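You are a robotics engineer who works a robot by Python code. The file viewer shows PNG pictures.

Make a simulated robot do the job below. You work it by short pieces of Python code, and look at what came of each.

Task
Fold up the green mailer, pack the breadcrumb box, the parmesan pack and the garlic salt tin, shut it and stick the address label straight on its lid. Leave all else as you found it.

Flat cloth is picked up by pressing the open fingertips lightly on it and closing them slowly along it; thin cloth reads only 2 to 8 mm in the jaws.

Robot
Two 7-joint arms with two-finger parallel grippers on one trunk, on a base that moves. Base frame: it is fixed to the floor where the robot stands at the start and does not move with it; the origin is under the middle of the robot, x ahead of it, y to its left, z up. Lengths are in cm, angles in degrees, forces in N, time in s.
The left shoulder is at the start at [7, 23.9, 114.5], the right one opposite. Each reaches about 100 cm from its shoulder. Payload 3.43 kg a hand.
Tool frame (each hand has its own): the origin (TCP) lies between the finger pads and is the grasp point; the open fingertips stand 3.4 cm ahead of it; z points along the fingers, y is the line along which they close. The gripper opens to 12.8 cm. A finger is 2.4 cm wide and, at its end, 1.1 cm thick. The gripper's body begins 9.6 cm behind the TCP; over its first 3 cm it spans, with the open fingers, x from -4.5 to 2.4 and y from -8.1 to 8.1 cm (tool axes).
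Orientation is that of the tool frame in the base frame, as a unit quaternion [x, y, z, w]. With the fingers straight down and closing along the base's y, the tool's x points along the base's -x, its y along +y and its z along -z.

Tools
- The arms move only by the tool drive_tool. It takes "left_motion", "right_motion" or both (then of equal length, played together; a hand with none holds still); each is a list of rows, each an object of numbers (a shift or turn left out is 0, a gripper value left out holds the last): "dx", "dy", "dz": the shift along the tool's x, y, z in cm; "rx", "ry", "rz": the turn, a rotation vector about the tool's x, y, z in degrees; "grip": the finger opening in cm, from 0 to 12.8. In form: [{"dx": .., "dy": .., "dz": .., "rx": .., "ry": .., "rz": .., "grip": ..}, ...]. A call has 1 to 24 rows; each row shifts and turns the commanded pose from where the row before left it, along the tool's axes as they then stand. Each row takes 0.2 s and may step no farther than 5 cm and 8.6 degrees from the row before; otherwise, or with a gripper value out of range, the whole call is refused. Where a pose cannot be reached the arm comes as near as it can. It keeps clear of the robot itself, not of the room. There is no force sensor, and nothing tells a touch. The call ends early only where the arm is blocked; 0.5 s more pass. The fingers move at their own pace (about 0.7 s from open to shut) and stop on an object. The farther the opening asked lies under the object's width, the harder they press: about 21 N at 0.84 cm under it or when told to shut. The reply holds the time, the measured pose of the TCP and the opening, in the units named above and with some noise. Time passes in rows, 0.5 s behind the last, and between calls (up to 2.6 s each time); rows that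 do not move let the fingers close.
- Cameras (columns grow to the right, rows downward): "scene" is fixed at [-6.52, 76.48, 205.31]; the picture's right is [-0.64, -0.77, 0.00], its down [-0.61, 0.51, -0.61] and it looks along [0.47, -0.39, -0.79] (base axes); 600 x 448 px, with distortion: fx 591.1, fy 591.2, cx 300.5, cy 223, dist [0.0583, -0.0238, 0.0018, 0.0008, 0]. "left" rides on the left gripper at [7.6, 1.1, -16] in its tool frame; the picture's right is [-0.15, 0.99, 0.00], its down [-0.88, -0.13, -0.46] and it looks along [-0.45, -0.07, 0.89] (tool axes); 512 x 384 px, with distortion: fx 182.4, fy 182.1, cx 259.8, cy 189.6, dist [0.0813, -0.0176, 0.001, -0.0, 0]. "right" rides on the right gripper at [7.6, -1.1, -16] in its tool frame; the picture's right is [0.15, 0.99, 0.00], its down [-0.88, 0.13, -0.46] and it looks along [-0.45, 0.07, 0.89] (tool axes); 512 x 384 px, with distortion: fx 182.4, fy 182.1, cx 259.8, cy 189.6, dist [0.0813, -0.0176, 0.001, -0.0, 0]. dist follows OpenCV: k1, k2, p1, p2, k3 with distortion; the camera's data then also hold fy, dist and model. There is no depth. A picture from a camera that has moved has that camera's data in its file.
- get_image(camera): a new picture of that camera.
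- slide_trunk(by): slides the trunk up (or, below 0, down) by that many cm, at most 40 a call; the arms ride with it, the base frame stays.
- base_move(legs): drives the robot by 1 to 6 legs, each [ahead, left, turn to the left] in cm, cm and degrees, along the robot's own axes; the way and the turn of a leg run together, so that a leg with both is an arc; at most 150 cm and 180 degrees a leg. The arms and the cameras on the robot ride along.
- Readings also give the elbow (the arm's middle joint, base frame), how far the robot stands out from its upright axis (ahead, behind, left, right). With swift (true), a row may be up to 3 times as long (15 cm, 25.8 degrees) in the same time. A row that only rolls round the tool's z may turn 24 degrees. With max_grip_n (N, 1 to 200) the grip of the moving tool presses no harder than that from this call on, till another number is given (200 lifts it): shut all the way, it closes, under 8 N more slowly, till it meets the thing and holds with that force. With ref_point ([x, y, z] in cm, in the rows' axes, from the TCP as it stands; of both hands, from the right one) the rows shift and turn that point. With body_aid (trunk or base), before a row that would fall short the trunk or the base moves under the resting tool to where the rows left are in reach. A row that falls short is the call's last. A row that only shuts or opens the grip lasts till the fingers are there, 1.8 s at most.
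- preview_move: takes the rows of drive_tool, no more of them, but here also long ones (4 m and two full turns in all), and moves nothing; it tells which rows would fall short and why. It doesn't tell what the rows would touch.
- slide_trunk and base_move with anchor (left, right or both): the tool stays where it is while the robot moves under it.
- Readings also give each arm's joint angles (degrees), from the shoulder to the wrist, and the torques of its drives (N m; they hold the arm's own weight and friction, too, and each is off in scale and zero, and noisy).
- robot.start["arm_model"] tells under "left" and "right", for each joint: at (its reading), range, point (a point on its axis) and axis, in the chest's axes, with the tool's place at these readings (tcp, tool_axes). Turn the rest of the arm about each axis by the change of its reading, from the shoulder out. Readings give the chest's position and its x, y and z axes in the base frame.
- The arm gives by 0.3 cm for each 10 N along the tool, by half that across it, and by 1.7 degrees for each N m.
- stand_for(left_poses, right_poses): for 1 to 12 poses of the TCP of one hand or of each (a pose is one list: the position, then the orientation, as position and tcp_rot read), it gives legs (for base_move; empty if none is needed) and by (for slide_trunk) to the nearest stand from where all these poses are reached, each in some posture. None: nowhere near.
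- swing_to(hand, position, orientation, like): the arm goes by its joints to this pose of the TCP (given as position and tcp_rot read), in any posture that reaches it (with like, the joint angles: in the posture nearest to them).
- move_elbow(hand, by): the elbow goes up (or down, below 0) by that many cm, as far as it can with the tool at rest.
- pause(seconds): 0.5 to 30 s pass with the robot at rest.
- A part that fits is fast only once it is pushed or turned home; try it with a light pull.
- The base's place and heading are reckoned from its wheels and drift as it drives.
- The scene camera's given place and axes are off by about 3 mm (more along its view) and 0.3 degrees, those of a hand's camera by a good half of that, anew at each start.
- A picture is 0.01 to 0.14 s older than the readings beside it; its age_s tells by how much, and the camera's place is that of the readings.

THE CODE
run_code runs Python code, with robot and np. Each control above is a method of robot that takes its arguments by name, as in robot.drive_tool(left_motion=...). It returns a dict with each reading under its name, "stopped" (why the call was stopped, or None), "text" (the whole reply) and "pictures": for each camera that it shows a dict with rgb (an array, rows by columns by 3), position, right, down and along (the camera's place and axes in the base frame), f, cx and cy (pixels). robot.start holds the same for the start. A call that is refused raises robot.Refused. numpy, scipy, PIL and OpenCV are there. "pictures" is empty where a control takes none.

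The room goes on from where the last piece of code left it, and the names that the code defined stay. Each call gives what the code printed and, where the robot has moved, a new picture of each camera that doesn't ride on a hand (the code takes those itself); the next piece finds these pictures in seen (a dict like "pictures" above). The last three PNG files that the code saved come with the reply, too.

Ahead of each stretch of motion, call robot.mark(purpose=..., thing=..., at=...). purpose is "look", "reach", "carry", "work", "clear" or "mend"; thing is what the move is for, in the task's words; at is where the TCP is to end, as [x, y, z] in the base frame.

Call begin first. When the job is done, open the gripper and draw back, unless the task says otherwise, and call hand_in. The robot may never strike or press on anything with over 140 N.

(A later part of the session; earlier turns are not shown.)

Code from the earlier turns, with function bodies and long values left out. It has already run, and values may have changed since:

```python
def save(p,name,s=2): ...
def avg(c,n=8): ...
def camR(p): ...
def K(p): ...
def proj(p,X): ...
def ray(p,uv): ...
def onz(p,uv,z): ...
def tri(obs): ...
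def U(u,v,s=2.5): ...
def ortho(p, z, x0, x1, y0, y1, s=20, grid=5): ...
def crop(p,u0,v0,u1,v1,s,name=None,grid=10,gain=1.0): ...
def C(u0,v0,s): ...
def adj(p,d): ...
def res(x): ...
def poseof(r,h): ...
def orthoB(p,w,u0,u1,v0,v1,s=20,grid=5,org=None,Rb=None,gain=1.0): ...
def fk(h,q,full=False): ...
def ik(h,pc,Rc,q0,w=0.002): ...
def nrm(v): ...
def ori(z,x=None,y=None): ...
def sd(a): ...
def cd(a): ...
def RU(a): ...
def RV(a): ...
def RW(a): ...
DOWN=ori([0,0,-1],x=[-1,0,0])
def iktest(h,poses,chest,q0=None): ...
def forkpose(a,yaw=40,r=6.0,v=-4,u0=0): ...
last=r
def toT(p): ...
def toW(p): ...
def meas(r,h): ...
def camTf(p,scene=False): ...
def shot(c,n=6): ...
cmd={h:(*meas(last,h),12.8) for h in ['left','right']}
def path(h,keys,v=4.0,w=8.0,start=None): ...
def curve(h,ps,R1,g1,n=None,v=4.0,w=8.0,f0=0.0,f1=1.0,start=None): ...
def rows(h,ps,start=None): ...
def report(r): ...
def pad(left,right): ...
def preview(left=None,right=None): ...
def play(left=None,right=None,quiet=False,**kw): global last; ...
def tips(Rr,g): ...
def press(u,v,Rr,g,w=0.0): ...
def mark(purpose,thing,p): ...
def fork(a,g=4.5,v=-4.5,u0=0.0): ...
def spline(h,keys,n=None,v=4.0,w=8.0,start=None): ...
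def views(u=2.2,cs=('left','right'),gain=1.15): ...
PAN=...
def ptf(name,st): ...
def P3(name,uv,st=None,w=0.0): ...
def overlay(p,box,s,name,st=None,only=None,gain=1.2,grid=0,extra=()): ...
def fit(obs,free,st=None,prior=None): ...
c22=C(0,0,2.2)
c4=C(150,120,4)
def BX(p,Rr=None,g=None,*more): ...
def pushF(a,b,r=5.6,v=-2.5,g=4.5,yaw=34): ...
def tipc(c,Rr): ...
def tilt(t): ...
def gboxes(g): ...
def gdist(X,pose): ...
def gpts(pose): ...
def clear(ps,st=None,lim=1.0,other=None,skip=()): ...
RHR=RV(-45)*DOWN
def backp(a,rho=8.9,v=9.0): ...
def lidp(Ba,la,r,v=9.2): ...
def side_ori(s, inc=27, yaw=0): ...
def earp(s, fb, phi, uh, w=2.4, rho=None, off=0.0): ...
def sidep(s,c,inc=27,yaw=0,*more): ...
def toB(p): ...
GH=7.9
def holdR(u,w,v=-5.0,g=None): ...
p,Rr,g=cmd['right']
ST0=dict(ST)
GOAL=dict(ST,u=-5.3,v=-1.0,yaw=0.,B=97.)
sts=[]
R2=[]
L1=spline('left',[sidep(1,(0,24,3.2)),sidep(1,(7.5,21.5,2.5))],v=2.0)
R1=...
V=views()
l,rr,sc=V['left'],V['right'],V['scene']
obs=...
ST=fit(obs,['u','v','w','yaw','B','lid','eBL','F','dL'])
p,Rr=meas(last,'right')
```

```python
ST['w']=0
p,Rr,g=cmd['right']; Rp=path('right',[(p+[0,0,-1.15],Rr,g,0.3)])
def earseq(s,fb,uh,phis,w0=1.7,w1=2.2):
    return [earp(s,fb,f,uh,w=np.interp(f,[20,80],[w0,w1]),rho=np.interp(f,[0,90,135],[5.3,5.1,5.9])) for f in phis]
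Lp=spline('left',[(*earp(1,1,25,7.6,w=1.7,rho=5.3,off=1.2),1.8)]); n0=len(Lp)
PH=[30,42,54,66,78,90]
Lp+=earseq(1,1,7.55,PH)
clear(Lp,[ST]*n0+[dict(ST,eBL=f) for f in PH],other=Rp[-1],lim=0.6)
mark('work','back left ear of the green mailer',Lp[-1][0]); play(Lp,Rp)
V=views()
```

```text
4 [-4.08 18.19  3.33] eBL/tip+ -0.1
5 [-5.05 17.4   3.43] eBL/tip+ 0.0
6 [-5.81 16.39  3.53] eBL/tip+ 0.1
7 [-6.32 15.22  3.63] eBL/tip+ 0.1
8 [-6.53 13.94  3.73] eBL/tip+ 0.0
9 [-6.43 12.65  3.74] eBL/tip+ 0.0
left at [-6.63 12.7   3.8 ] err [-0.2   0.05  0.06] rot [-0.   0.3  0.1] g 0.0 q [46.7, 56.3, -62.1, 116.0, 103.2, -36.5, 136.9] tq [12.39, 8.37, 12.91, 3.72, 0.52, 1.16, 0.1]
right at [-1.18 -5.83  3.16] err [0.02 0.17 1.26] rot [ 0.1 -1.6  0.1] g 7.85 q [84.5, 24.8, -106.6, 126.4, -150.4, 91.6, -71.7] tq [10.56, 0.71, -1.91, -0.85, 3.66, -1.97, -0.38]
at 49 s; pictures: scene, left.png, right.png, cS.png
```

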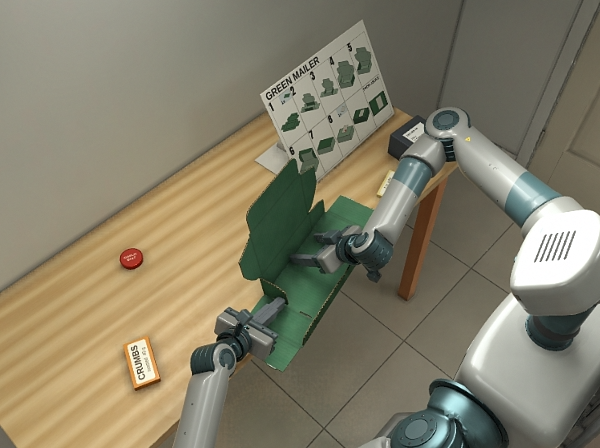

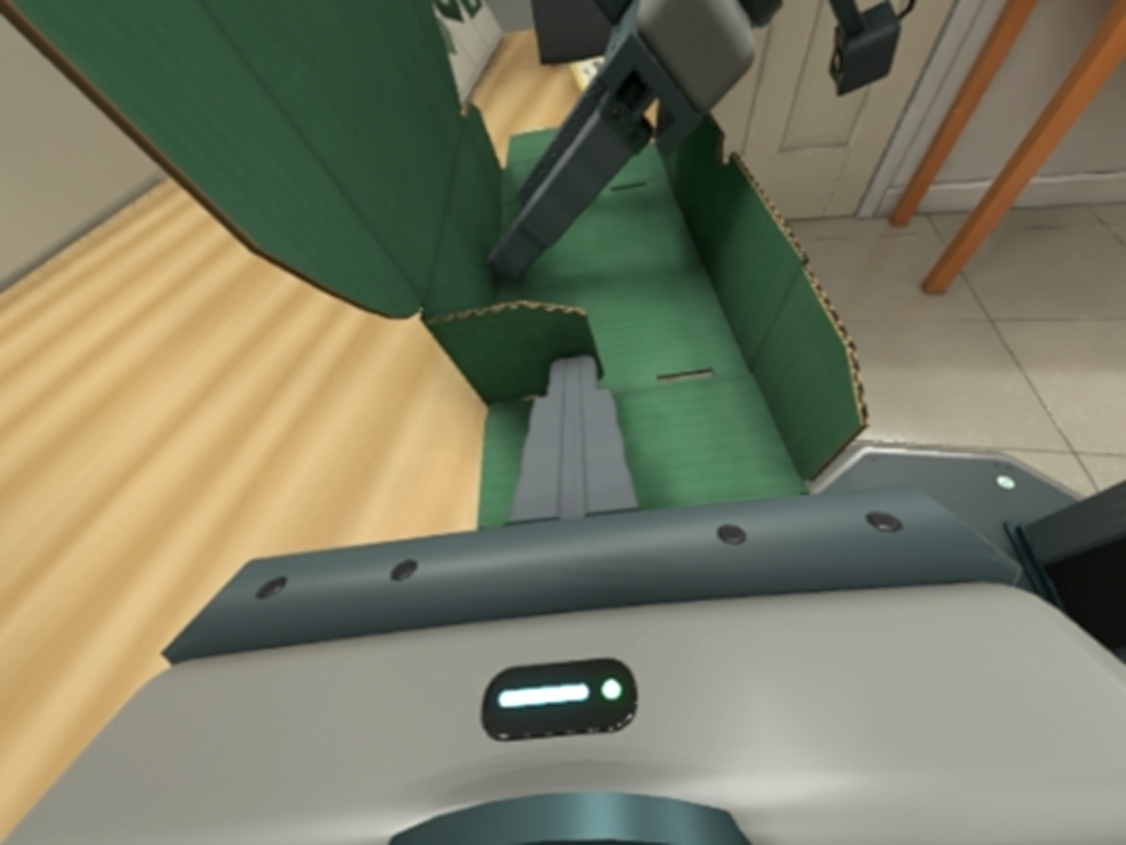

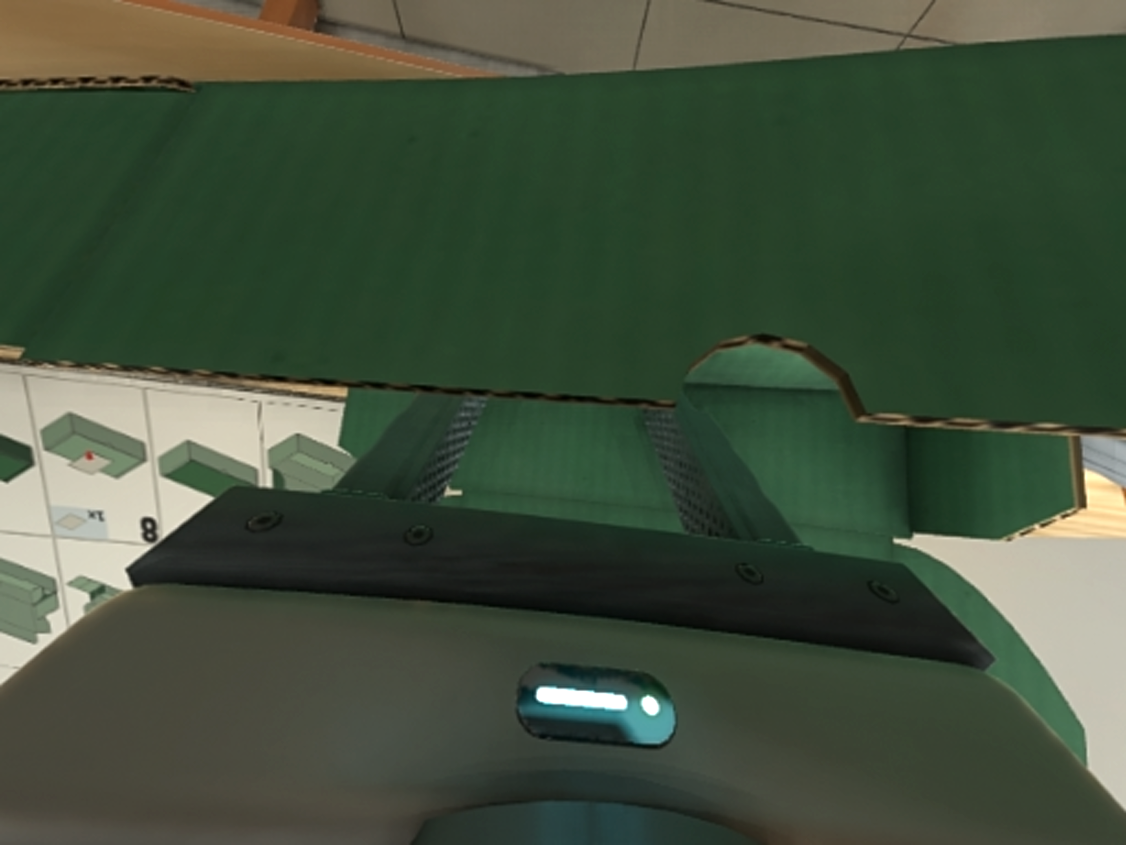

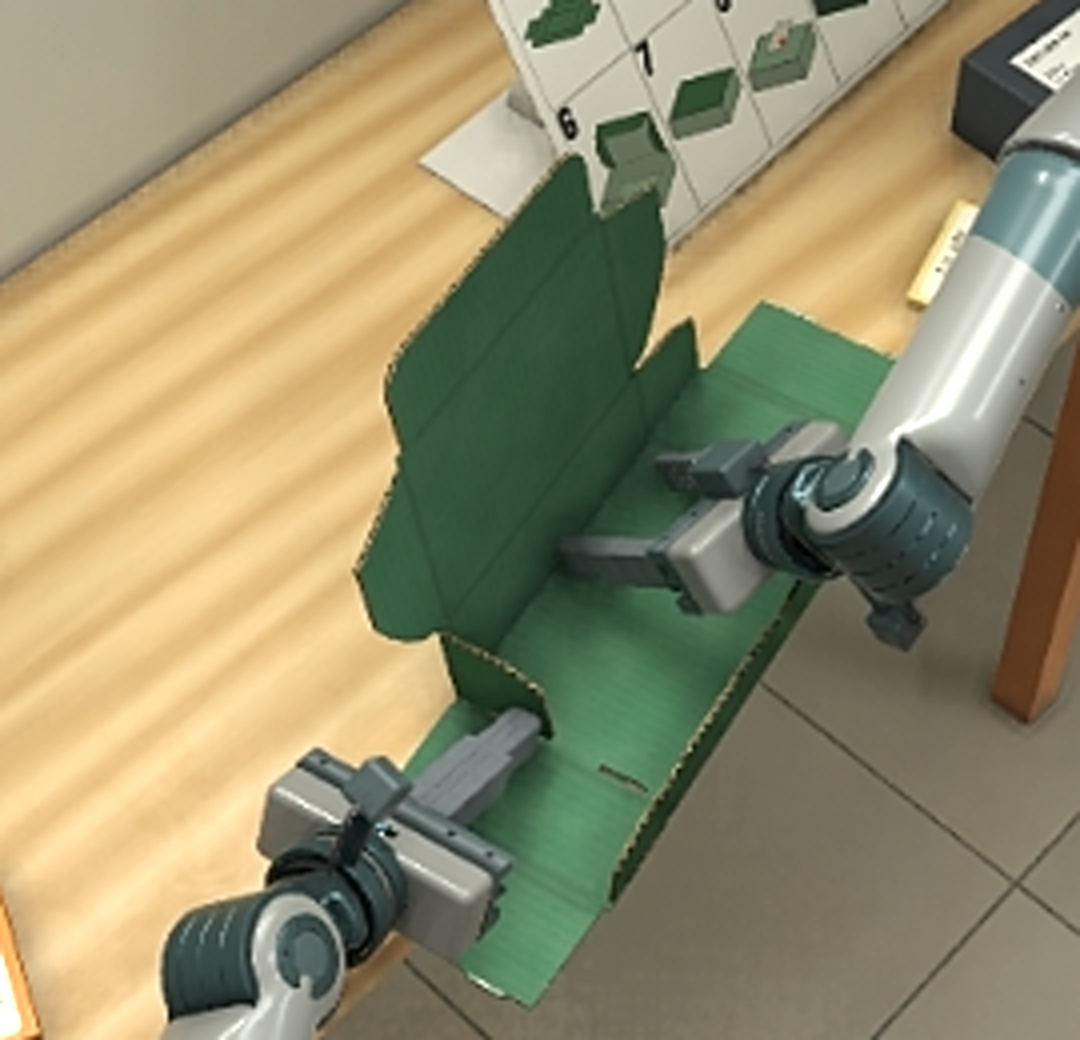

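```python
ST.update(B=79.5,eBL=90)
PH=[102,114,125,134]
L1=earseq(1,1,7.95,PH); L1+=[L1[-1]]*2+earseq(1,1,7.95,[116,96])
L2=spline('left',[sidep(1,(-1,17,2.4),27,0,3.5),sidep(1,(-5.5,20.1,2.3),27,0,3.5),sidep(1,(-9.9,19.8,2.0),27,0,3.0),(*earp(1,-1,0,-7.7,w=1.7,rho=5.3,off=0.8),2.5)],start=L1[-1]); n1=len(L2)
PF=[4,16,28,40,52]
L3=earseq(1,-1,-7.6,PF)
clear(L1,[dict(ST,eBL=f) for f in PH+[134,134,116,96]],other=cmd['right'],lim=0.6);print()
clear(L2+L3,[ST]*n1+[dict(ST,eFL=f) for f in PF],other=cmd['right'],lim=0.6)
t=preview(L1+L2+L3+earseq(1,-1,-7.6,[70,90,110,134]))
if 'every row' in t:
    mark('work','back left ear of the green mailer',L1[3][0]); play(L1+L2,None,quiet=True)
    mark('work','front left ear of the green mailer',L3[-1][0]); play(L3,None)
    V=views()
```

```text
0 [-6.03 11.83  3.74] eBL/tip- 0.1
1 [-5.85 10.87  3.74] eBL/tip- 0.0
2 [-5.5   9.98  3.74] eBL/tip- 0.1
3 [-5.07  9.27  3.74] eBL/tip- 0.0
4 [-5.07  9.27  3.74] eBL/tip- 0.0
5 [-5.07  9.27  3.74] eBL/tip- 0.0
6 [-5.8  10.71  3.74] eBL/tip- 0.0
7 [-6.05 12.29  3.74] eBL/tip- 0.1

7 [-18.26  15.34   3.24] eFL/tip- -0.1
8 [-17.13  15.63   3.24] eFL/tip- -0.0
9 [-15.92  15.65   3.31] eFL/tip- 0.0
10 [-14.71  15.39   3.41] eFL/tip- -0.0
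11 [-13.57  14.85   3.51] eFL/tip- 0.0
24 rows; every row is in reach
left at [-13.82  15.04   3.42] err [-0.25  0.19 -0.09] rot [ 0.1  0.2 -0.3] g 0.0 q [40.2, 64.8, -61.4, 126.4, 100.9, -31.7, 137.5] tq [10.5, 11.88, 13.28, 3.58, 0.25, 1.59, 0.2]
right at [-1.16 -5.83  3.16] err [0.04 0.17 1.26] rot [-0.1 -1.7 -0.1] g 7.85 q [84.4, 24.8, -106.7, 126.2, -150.7, 91.4, -71.7] tq [10.59, 0.24, -2.12, -0.58, 3.74, -1.89, -0.37]
at 54 s; pictures: scene, left.png, right.png, cS.png
```

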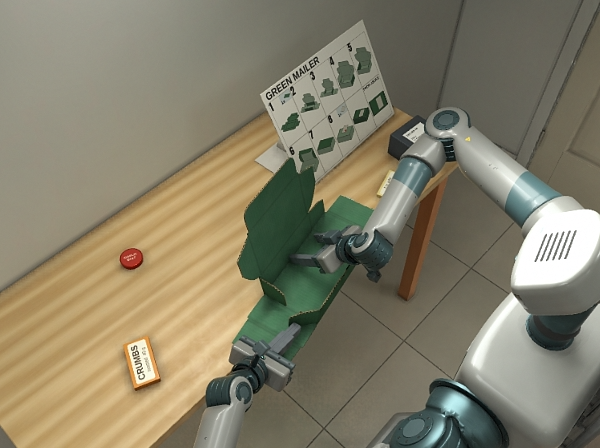

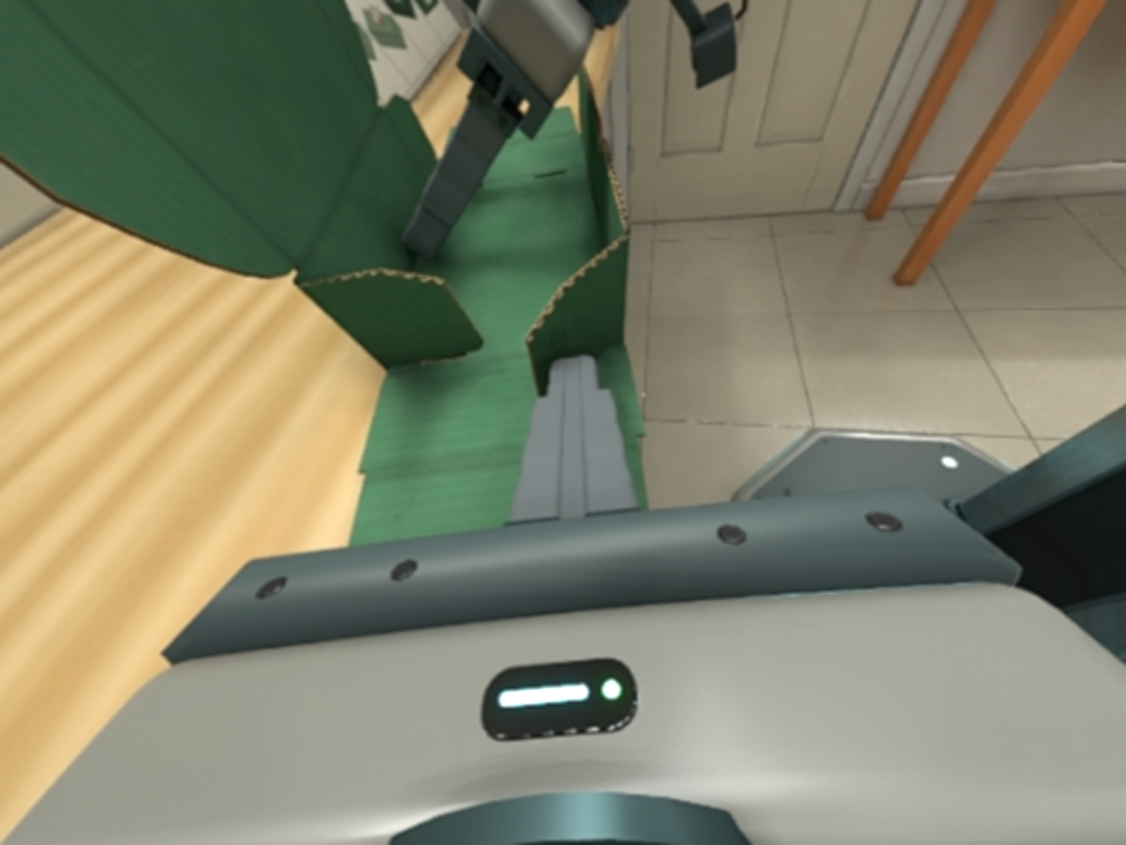

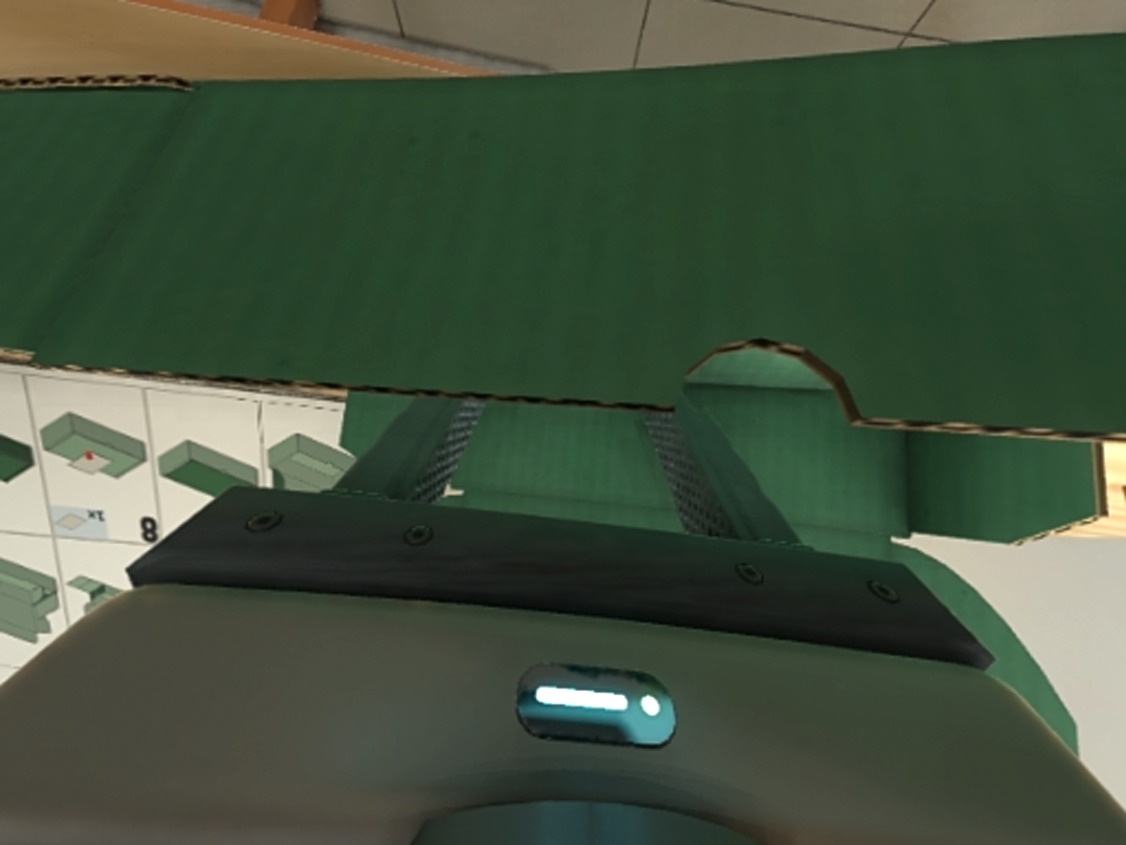

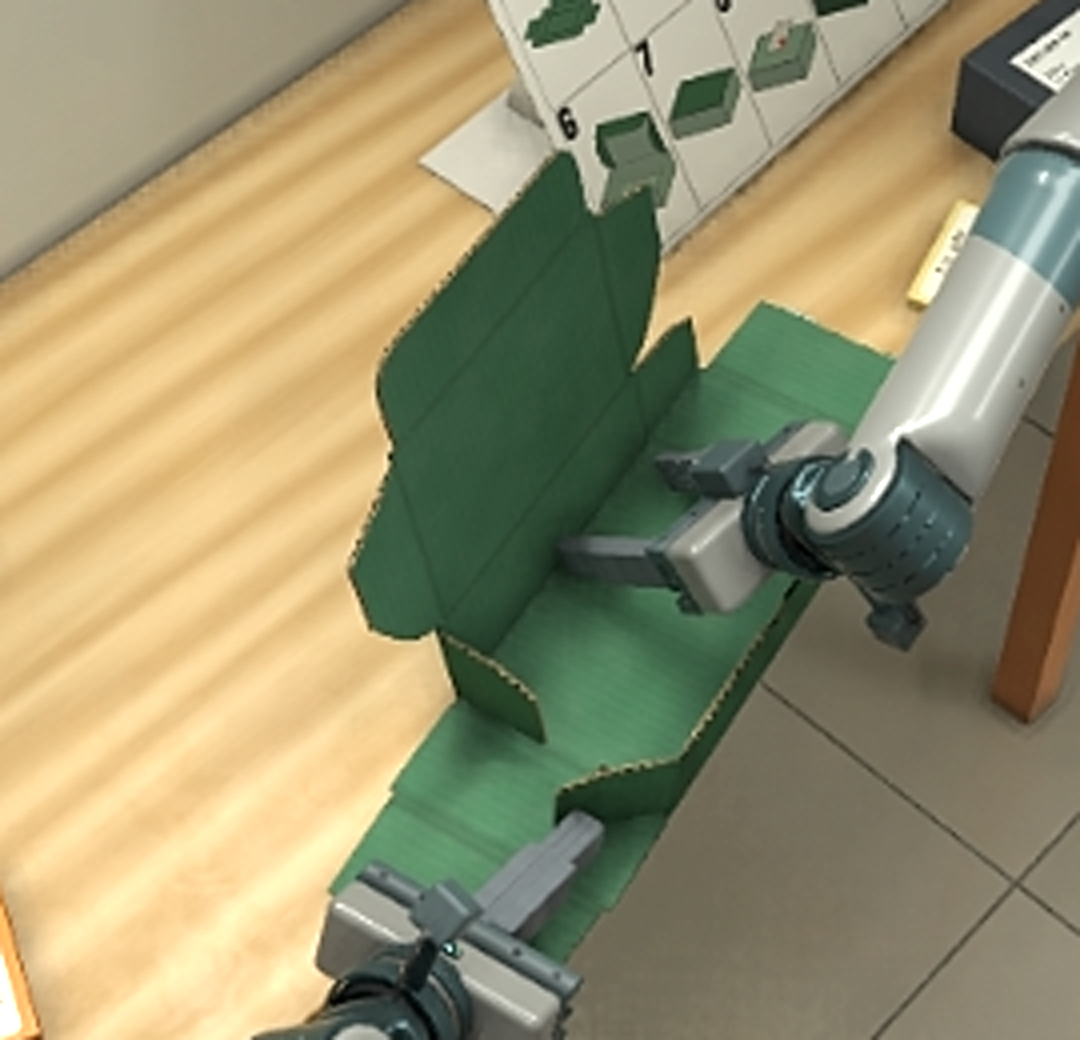

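```python
PF=[64,77,90,103,115,126,136]
L3=earseq(1,-1,-7.6,PF); L3+=[L3[-1]]*2+earseq(1,-1,-7.6,[118,98])
L3+=spline('left',[sidep(1,(-2.5,17,2.4),27,0,3.0)],start=L3[-1])
mark('work','front left ear of the green mailer',L3[6][0]); play(L3,None)
V=views()
```

```text
left at [-12.71  16.85   4.13] err [-0.38  0.38  0.19] rot [ 0.1 -0.  -0. ] g 0.0 q [40.4, 66.0, -60.0, 124.3, 106.9, -33.1, 132.2] tq [8.87, 13.08, 12.88, 3.75, 0.58, 0.89, 0.16]
right at [-1.15 -5.82  3.16] err [0.05 0.18 1.26] rot [-0.1 -1.7 -0.1] g 7.85 q [84.3, 24.8, -106.7, 126.2, -150.8, 91.4, -71.7] tq [10.84, 0.45, -2.12, -0.58, 3.85, -1.67, -0.36]
at 58 s; pictures: scene, left.png, right.png, cS.png
```

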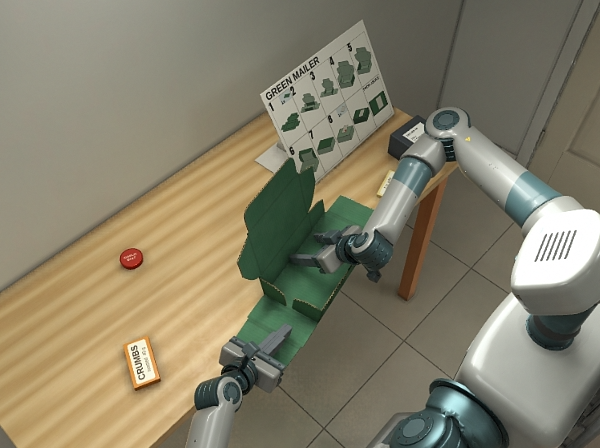

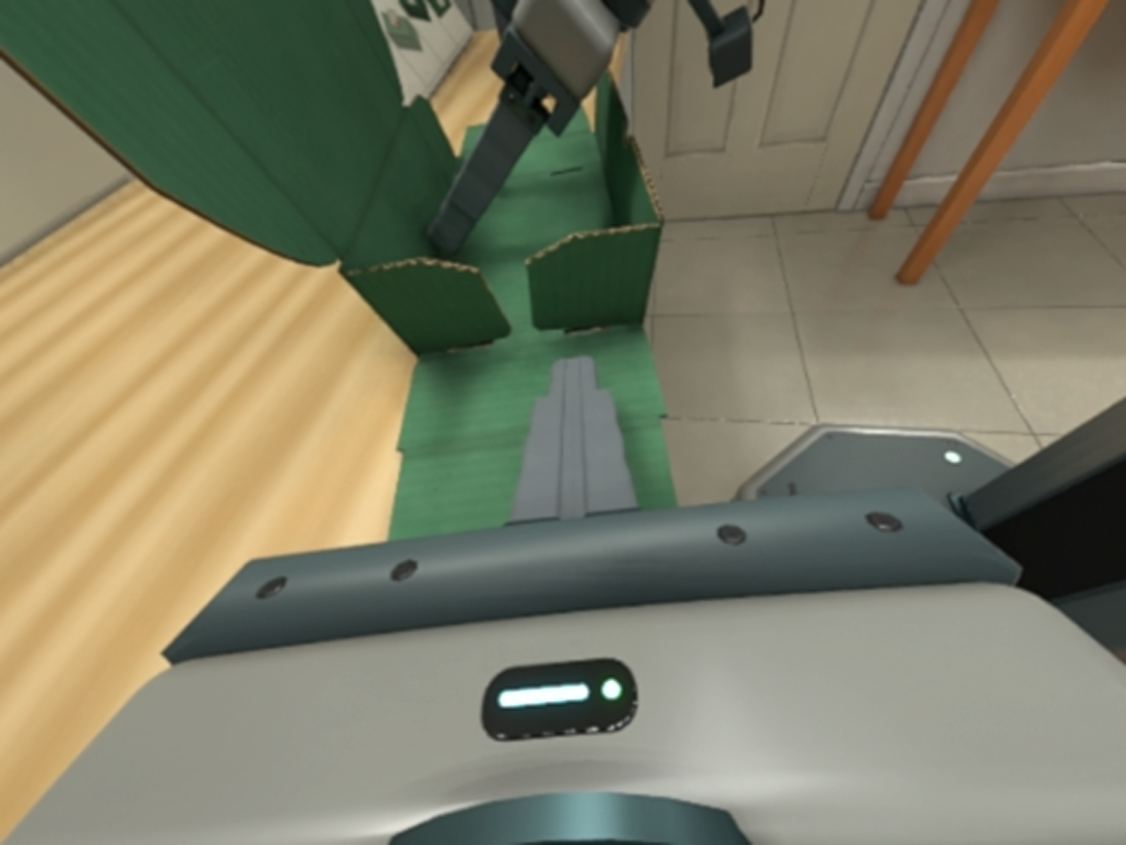

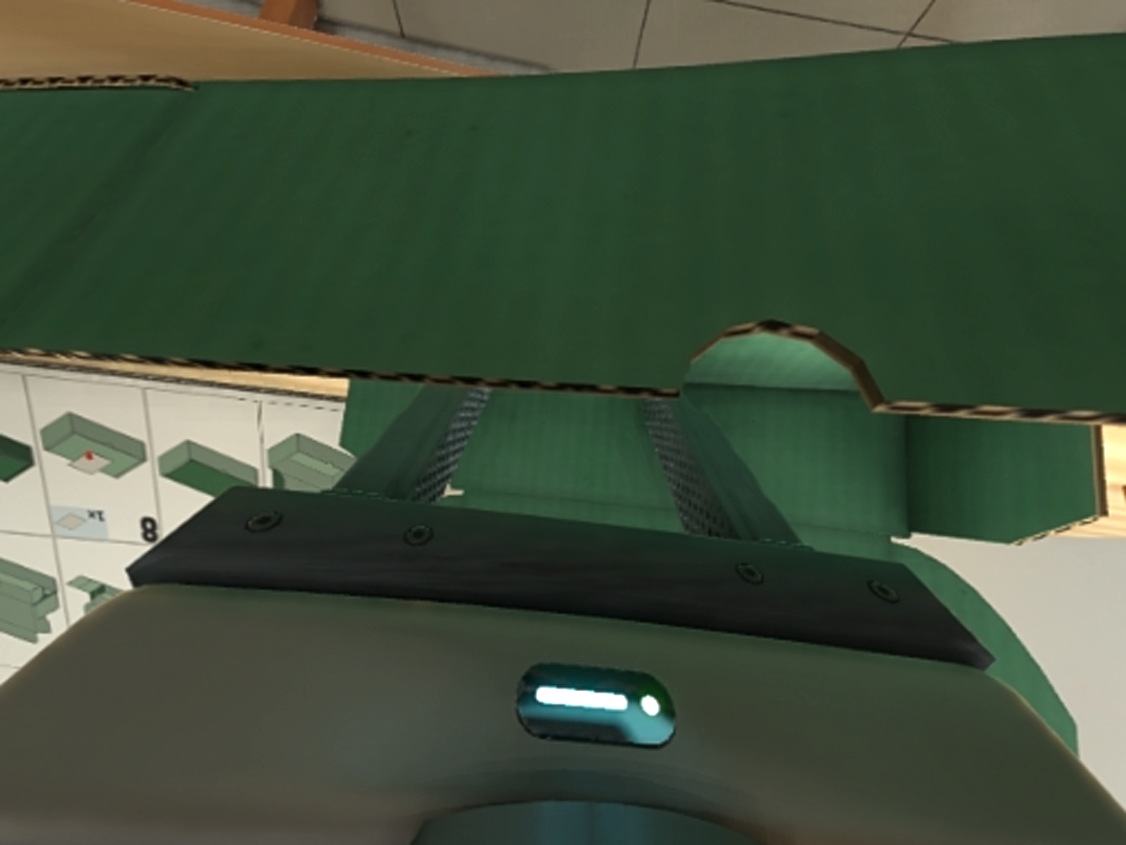

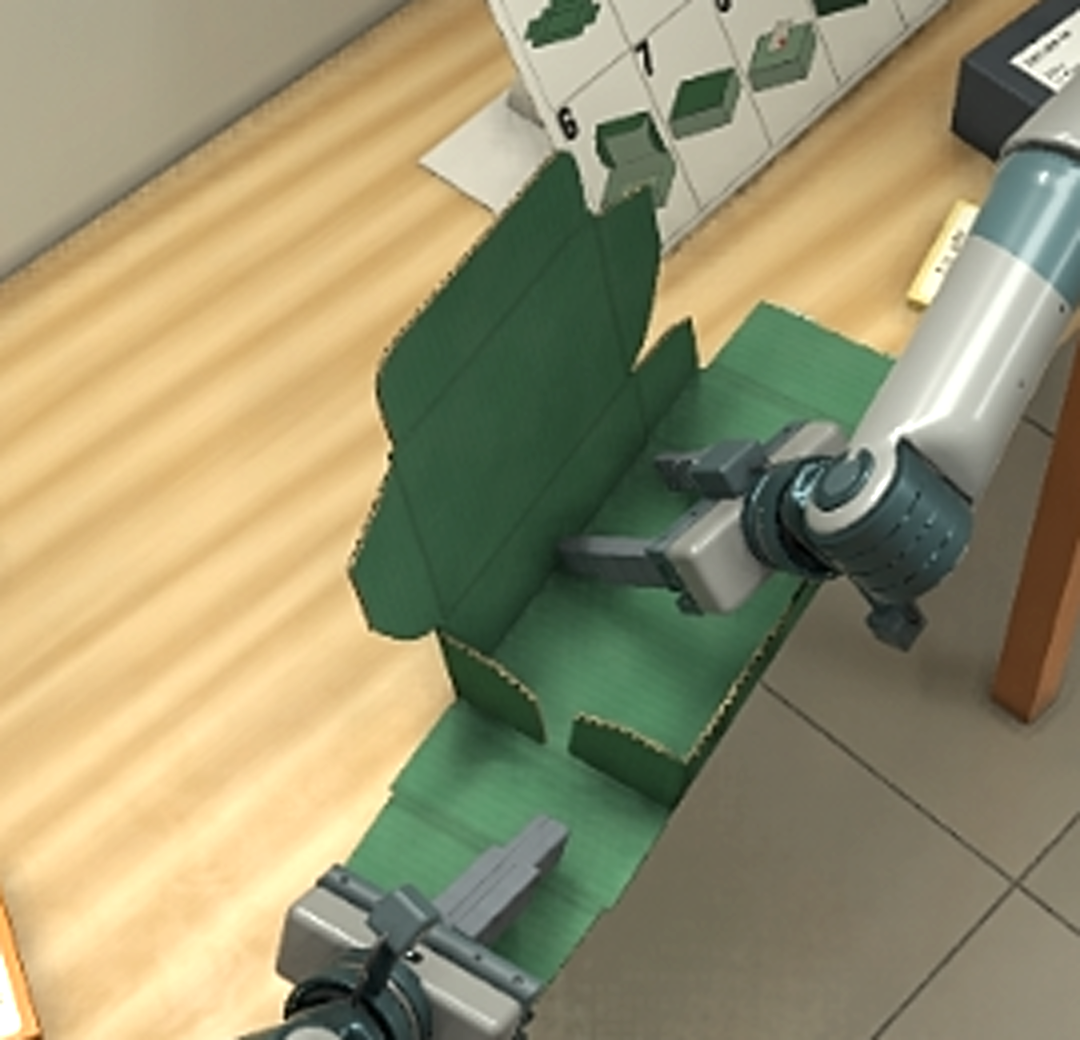

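```python
l,rr,sc=V['left'],V['right'],V['scene']
obs=[(l,c22(550,173),'floor',(-2.35,-10.95)),(l,c22(582,170),'floor',(-5.48,-10.95)),(l,c22(398,450),'oL',(7.45,18.35)),(l,c22(666,416),'oL',(-7.45,18.35)),(l,c22(418,357),'oL',(7.45,11.55)),(l,c22(644,327),'oL',(-7.45,11.55)),
(l,c22(510,333),'eBL',(7.75,18.2)),(l,c22(477,271),'eBL',(12.4,18.2)),(l,c22(420,261),'eBL',(13.66,15.8)),(l,c22(343,271),'B',(14.1,11.25)),(l,c22(528,262),'eFL',(-12.4,18.2)),(l,c22(534,327),'eFL',(-7.75,18.2)),(l,c22(575,235),'eFL',(-13.66,15.8)),(l,c22(662,223),'F',(-14.15,11.25)),
(sc,c4(763,301),'iR',(6.8,-25.65)),(sc,c4(651,187),'dR',(25.85,-16.4)),(sc,c4(691,318),'eBR',(12.4,-18.2)),(sc,c4(545,742),'eBL',(7.75,18.2)),(sc,c4(480,250),'T',((34.8,8),(34.8,-8))),(sc,c4(351,571),'dL',(25.85,16.4)),(sc,c4(688,763),'F',(-14.15,11.25)),(sc,c4(576,718),'eFL',(-12.4,18.2))]
ST.update(eFL=90)
ST=fit(obs,['u','v','w','yaw','B','lid','eBL','eFL','F','dL'])
p,Rr=meas(last,'right'); print(toB(p+tips(Rr,GH)))
overlay(l,(100,20,330,250),5,'left.png');
```

```text
{'u': -5.61, 'v': -2.47, 'w': 0.09, 'yaw': 12.37, 'B': 79.87, 'lid': 0.17, 'eBL': 83.31, 'eFL': 86.46, 'F': 81.4, 'dL': 5.47} res [ 0.2  1.2  0.4 -0.  -0.2 -0.7 -0.5 -1.4 -0.5  1.6 -0.4  0.4  1.4  0.4 -0.8 -0.4  0.4 -0.6 -0.6  0.7 -0.  -0.7 -0.3  0.9 -0.7 -0.  -0.1 -0.9 -0.   0.2  0.4
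 -0.7  0.6  0.5  0.7  1.5  0.1 -0.2  0.6  0.4  0.7  0.7  0.4]
[[ 6.01 -8.8   1.71]
 [ 5.78 -9.87  1.71]
 [ 7.71 -1.08  1.7 ]
 [ 7.95 -0.01  1.7 ]
 [ 4.4  -8.44 -0.04]
 [ 4.17 -9.52 -0.04]
 [ 6.1  -0.73 -0.05]
 [ 6.34  0.35 -0.05]]
at 58 s; pictures: left.png
```

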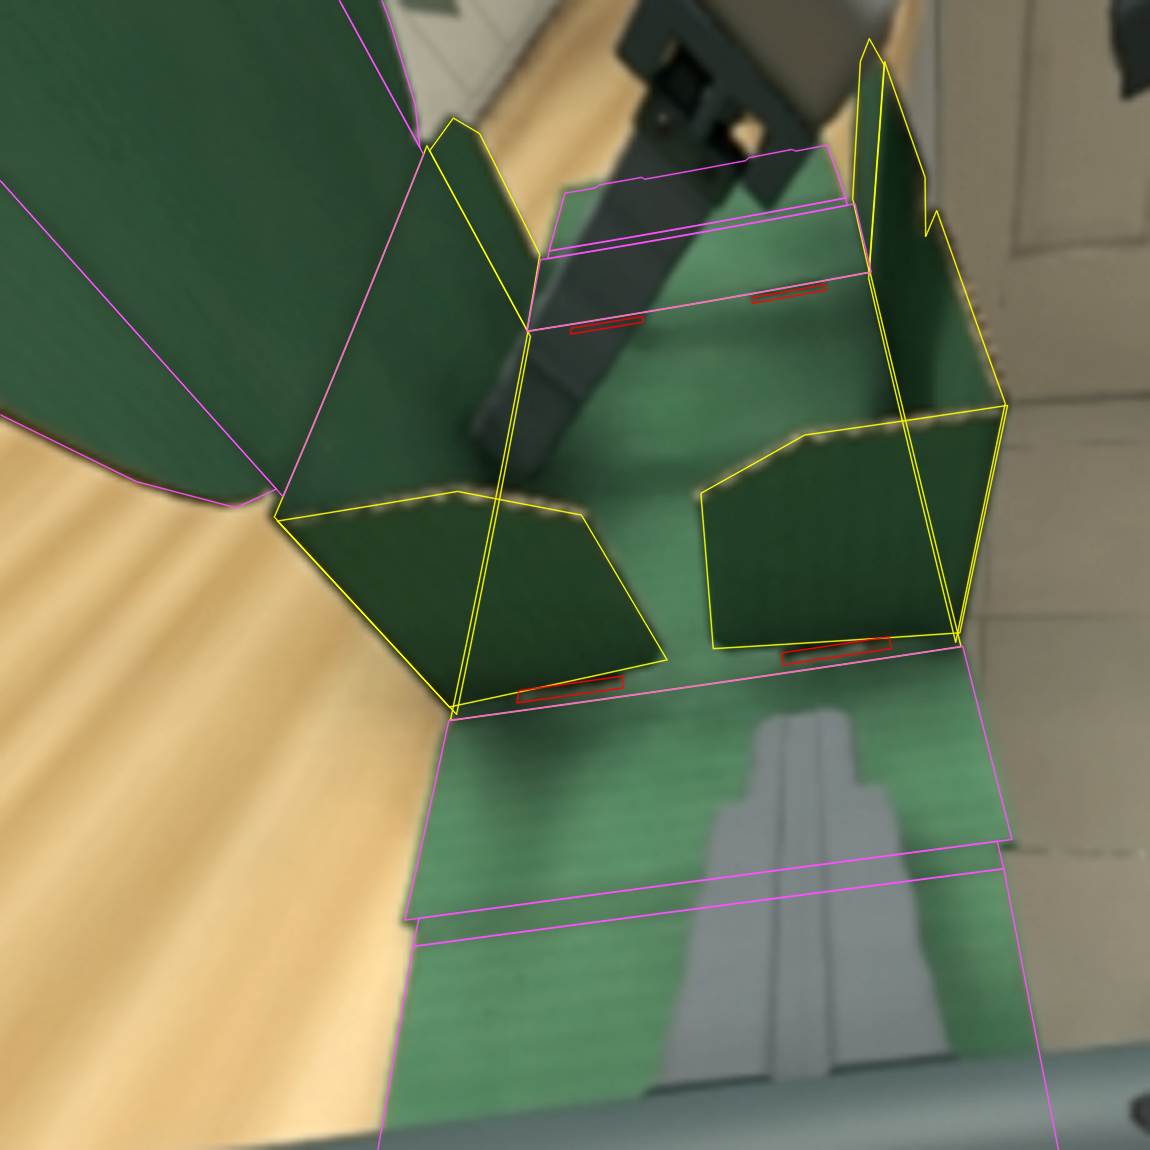

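```python
for s,n in[(1,'L'),(-1,'R')]:
    m=lambda l:[(a,s*b) for a,b in l]
    PAN['s'+n]=('o'+n,(0,s*18.38),(s,0),m([(-7.1,18.38),(-7.1,19.01),(7.1,19.01),(7.1,18.38)]))
    pl=PAN['i'+n][3]; PAN['i'+n]=('s'+n,(0,s*19.01),(s,0),[(a,s*19.01 if abs(b)<19.2 else b) for a,b in pl])
HW=-0.15; ST['w']=0.0
_g={'left':None,'right':None}
def rows(h,ps,start=None):
    p0,R0,g0=cmd[h] if start is None else start; out=[]; gs=[q[2] for q in ps]
    for i,(p,Rr,g) in enumerate(ps):
        d=R0.inv().apply(p-p0); rv=np.degrees((R0.inv()*Rr).as_rotvec())
        row=dict(dx=d[0],dy=d[1],dz=d[2],rx=rv[0],ry=rv[1],rz=rv[2])
        if abs(g-gs[-1])<0.35 and all(abs(a-gs[-1])<0.35 for a in gs[i:]): g=gs[-1]; emit=abs(g-g0)>1e-6
        else: emit=abs(g-g0)>=0.33
        if emit: row['grip']=min(12.8,max(0,g)); g0=g
        out.append({k:round(float(a),4) for k,a in row.items()}); p0,R0=p,Rr
    return out
def rollori(s,beta,gam=8): return RU(-s*beta)*RV(-gam)*DOWN
def sidest(s,a,psi): n='L' if s>0 else 'R'; return dict(ST,**{'o'+n:a,'s'+n:psi/2,'i'+n:psi/2})
def rollp(s,a,psi,beta=None,g=None,outer=None,u=-2.5,rho=5.2,gam=8,off=(0,0)):
    n='L' if s>0 else 'R'; st=dict(sidest(s,a,psi),u=0,v=0,yaw=0)
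    Q=lambda r: (P3('i'+n,(u,s*(19.01+r)),st,w=-0.3)*[1,s,1])[1:]+off
    ab=a+psi-90
    def padc(b):
        y=np.array([cd(b),-sd(b)]); z=np.array([-sd(b),-cd(b)]); dl=ab+b-90
        if dl>=0: return Q(rho-1.1)
        if dl>=-90: return Q(rho)+1.1*y
        return Q(6.64)+(6.64-rho)*z+1.1*y
    if outer is not None:
        beta=30
        for i in range(8):
            d=np.array(outer)-padc(beta); beta=max(0.0,np.degrees(np.arctan2(-d[1],d[0])))
        g=d[0]/cd(beta)
    c=padc(beta)+g/2*np.array([cd(beta),-sd(beta)]); Rr=rollori(s,beta,gam)
    z=np.array([0,-sd(beta),-cd(beta)])
    lead=np.array([u,c[0],c[1]])-z*1.2*sd(gam)
    return BX(tipc(lead*[1,s,1],Rr),Rr,float(g)),beta
def rollseq(s,**kw):
    K_=[(0,0,63,0),(6,6,63,0),(13,13,63,0),(21,21,63,0),(30,29,63,1),(40,35,63,2.5),(51,39,63,4),(62,41,62,5.5),(73,43,60,6.5),(82,46,57,7.0)]
    out=[(a,p,*rollp(s,a,p,b,g,**kw)) for a,p,b,g in K_]
    for a,p,o in[(88,52,(12.6,4.4)),(90,62,(12.1,4.4)),(90,73,(11.9,4.3)),(90,84,(11.8,4.2)),(90,95,(11.8,4.1)),(90,106,(11.8,4.05)),(90,117,(11.8,4.0)),(90,128,(11.8,3.9)),(90,139,(11.8,3.8)),(90,150,(11.8,3.8)),(90,161,(11.8,3.8)),(90,171,(11.75,3.8))]:
        out.append((a,p,*rollp(s,a,p,outer=o,**kw)))
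    return out
RS=rollseq(1)
for a,p,q,b in RS: print(a,p,toB(q[0]),'beta %.0f g %.2f'%(b,q[2]))
hp=holdR(3.6,-1.3)
clear([q for a,p,q,b in RS],[dict(sidest(1,a,p),B=92) for a,p,q,b in RS],other=hp,lim=0.7)
```

```text
0 0 [-2.97 28.02 -0.33] beta 63 g 0.00
6 6 [-2.97 27.86  1.87] beta 63 g 0.00
13 13 [-2.97 27.2   4.34] beta 63 g 0.00
21 21 [-2.97 26.08  6.62] beta 63 g 0.00
30 29 [-2.97 24.6   8.27] beta 63 g 1.00
40 35 [-2.97 22.83  9.27] beta 63 g 2.50
51 39 [-2.97 20.76  9.79] beta 63 g 4.00
62 41 [-2.97 18.74  9.87] beta 62 g 5.50
73 43 [-2.97 16.59  9.75] beta 60 g 6.50
82 46 [-2.97 14.8   9.53] beta 57 g 7.00
88 52 [-2.97 13.39  9.29] beta 54 g 6.95
90 62 [-2.97 12.51  9.21] beta 48 g 6.58
90 73 [-2.97 11.99  9.02] beta 43 g 6.25
90 84 [-2.97 11.54  8.8 ] beta 37 g 5.90
90 95 [-2.97 11.17  8.55] beta 30 g 5.57
90 106 [-2.97 10.82  8.31] beta 23 g 5.15
90 117 [-2.97 10.51  8.04] beta 16 g 4.69
90 128 [-2.97 10.28  7.72] beta 9 g 4.19
90 139 [-2.97 10.08  7.38] beta 2 g 3.64
90 150 [-2.97 10.28  6.9 ] beta 0 g 3.04
90 161 [-2.97 10.63  6.49] beta 0 g 2.35
90 171 [-2.97 10.94  6.24] beta 0 g 1.62
0 [-14.52  24.26  -0.33] iL/tip- -0.2
1 [-14.48  24.1    1.87] iL/tip- -0.1
2 [-14.34  23.46   4.34] iL/tip- -0.0
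3 [-14.1   22.36   6.62] iL/tip- 0.0
4 [-13.79  20.92   8.27] iL/tip- 0.0
5 [-13.41  19.19   9.27] iL/tip- 0.0
6 [-12.97  17.18   9.79] iL/tip- 0.0
7 [-12.53  15.2    9.87] iL/tip- 0.0
8 [-12.07  13.1    9.75] iL/tip- 0.0
9 [-11.69  11.35   9.53] iL/tip- 0.0
10 [-11.39   9.97   9.29] iL/tip- 0.0
11 [-11.2    9.11   9.21] eFL/tip+ 0.5; oL/tip+ 0.4; iL/tip- 0.0
12 [-11.09   8.61   9.02] eFL/tip+ 0.3; oL/tip+ 0.2; iL/tip- 0.0
13 [-10.99   8.17   8.8 ] eFL/tip+ 0.1; oL/tip+ 0.1; iL/tip- 0.0
14 [-10.91   7.8    8.55] eFL/tip+ 0.1; oL/tip+ 0.2; iL/tip- 0.0
15 [-10.84   7.46   8.31] eFL/tip+ 0.1; oL/tip+ 0.2; iL/tip- 0.0
16 [-10.77   7.16   8.04] eFL/tip+ 0.1; oL/tip+ 0.2; iL/tip- 0.0
17 [-10.72   6.93   7.72] eFL/tip+ 0.1; oL/tip+ 0.1; sL/tip+ 0.5; iL/tip- 0.0
18 [-10.68   6.74   7.38] eFL/tip+ 0.0; oL/tip+ 0.1; sL/tip+ 0.2; iL/tip- 0.0
19 [-10.72   6.94   6.9 ] eFL/tip+ -0.0; oL/tip+ 0.1; sL/tip+ 0.1; iL/tip- 0.0; hand/body 2.1
20 [-10.79   7.27   6.49] eFL/tip+ -0.0; oL/tip+ 0.1; sL/tip+ 0.1; iL/tip- 0.0
21 [-10.86   7.58   6.24] eFL/tip+ -0.1; oL/tip+ 0.0; sL/tip+ 0.0; iL/tip- 0.0
at 58 s; pictures: none, as the robot has not moved
```

```python
p,Rr,g=cmd['right']
R1=spline('right',[(p+[-0.1,0,1.5],Rr,g,0.8),(p+[-0.8,-0.1,2.5],Rr,g,1.0),(*holdR(3.6,0.8),1.2),(*holdR(3.6,-0.2),0.6),(*holdR(3.6,-1.3),0.5)])
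q0=RS[0][2]
b0=toB(q0[0]); Rq=rollori(1,63)
L1=spline('left',[BX(b0+[0,0.5,4.5],Rq,0,3.0),BX(b0+[0,3.3,2.5],Rq,0,2.5),BX(b0+[0,3.0,-0.8],Rq,0,2.0),BX(b0+[0,0,-0.9],Rq,0,1.6)])
clear(L1,ST); print(len(L1),len(R1))
t=preview(L1+[q for a,p_,q,b in RS],R1)
if 'every row' in t:
    mark('reach','left side wall of the green mailer',L1[-1][0]); play(L1,R1)
    V=views()
```

```text
16 [-14.52  24.26  -1.23] iL/tip- 0.6
17 9
39 rows; every row is in reach
left at [-14.68  24.57  -1.28] err [-0.16  0.31 -0.05] rot [-0.   0.2 -0.1] g 0.0 q [19.1, 73.9, -48.6, 122.5, 117.6, -24.9, 21.2] tq [7.34, 17.56, 11.41, 3.94, 0.41, 0.75, 0.17]
right at [-2.63 -6.69  3.36] err [-0.08  0.22  1.41] rot [ 0.3 -1.7 -0.1] g 7.86 q [85.4, 31.2, -108.7, 130.9, -154.7, 81.0, -80.3] tq [9.06, 1.2, -3.99, -0.43, 4.35, -1.0, -0.47]
at 62 s; pictures: scene, left.png, right.png, cS.png
```

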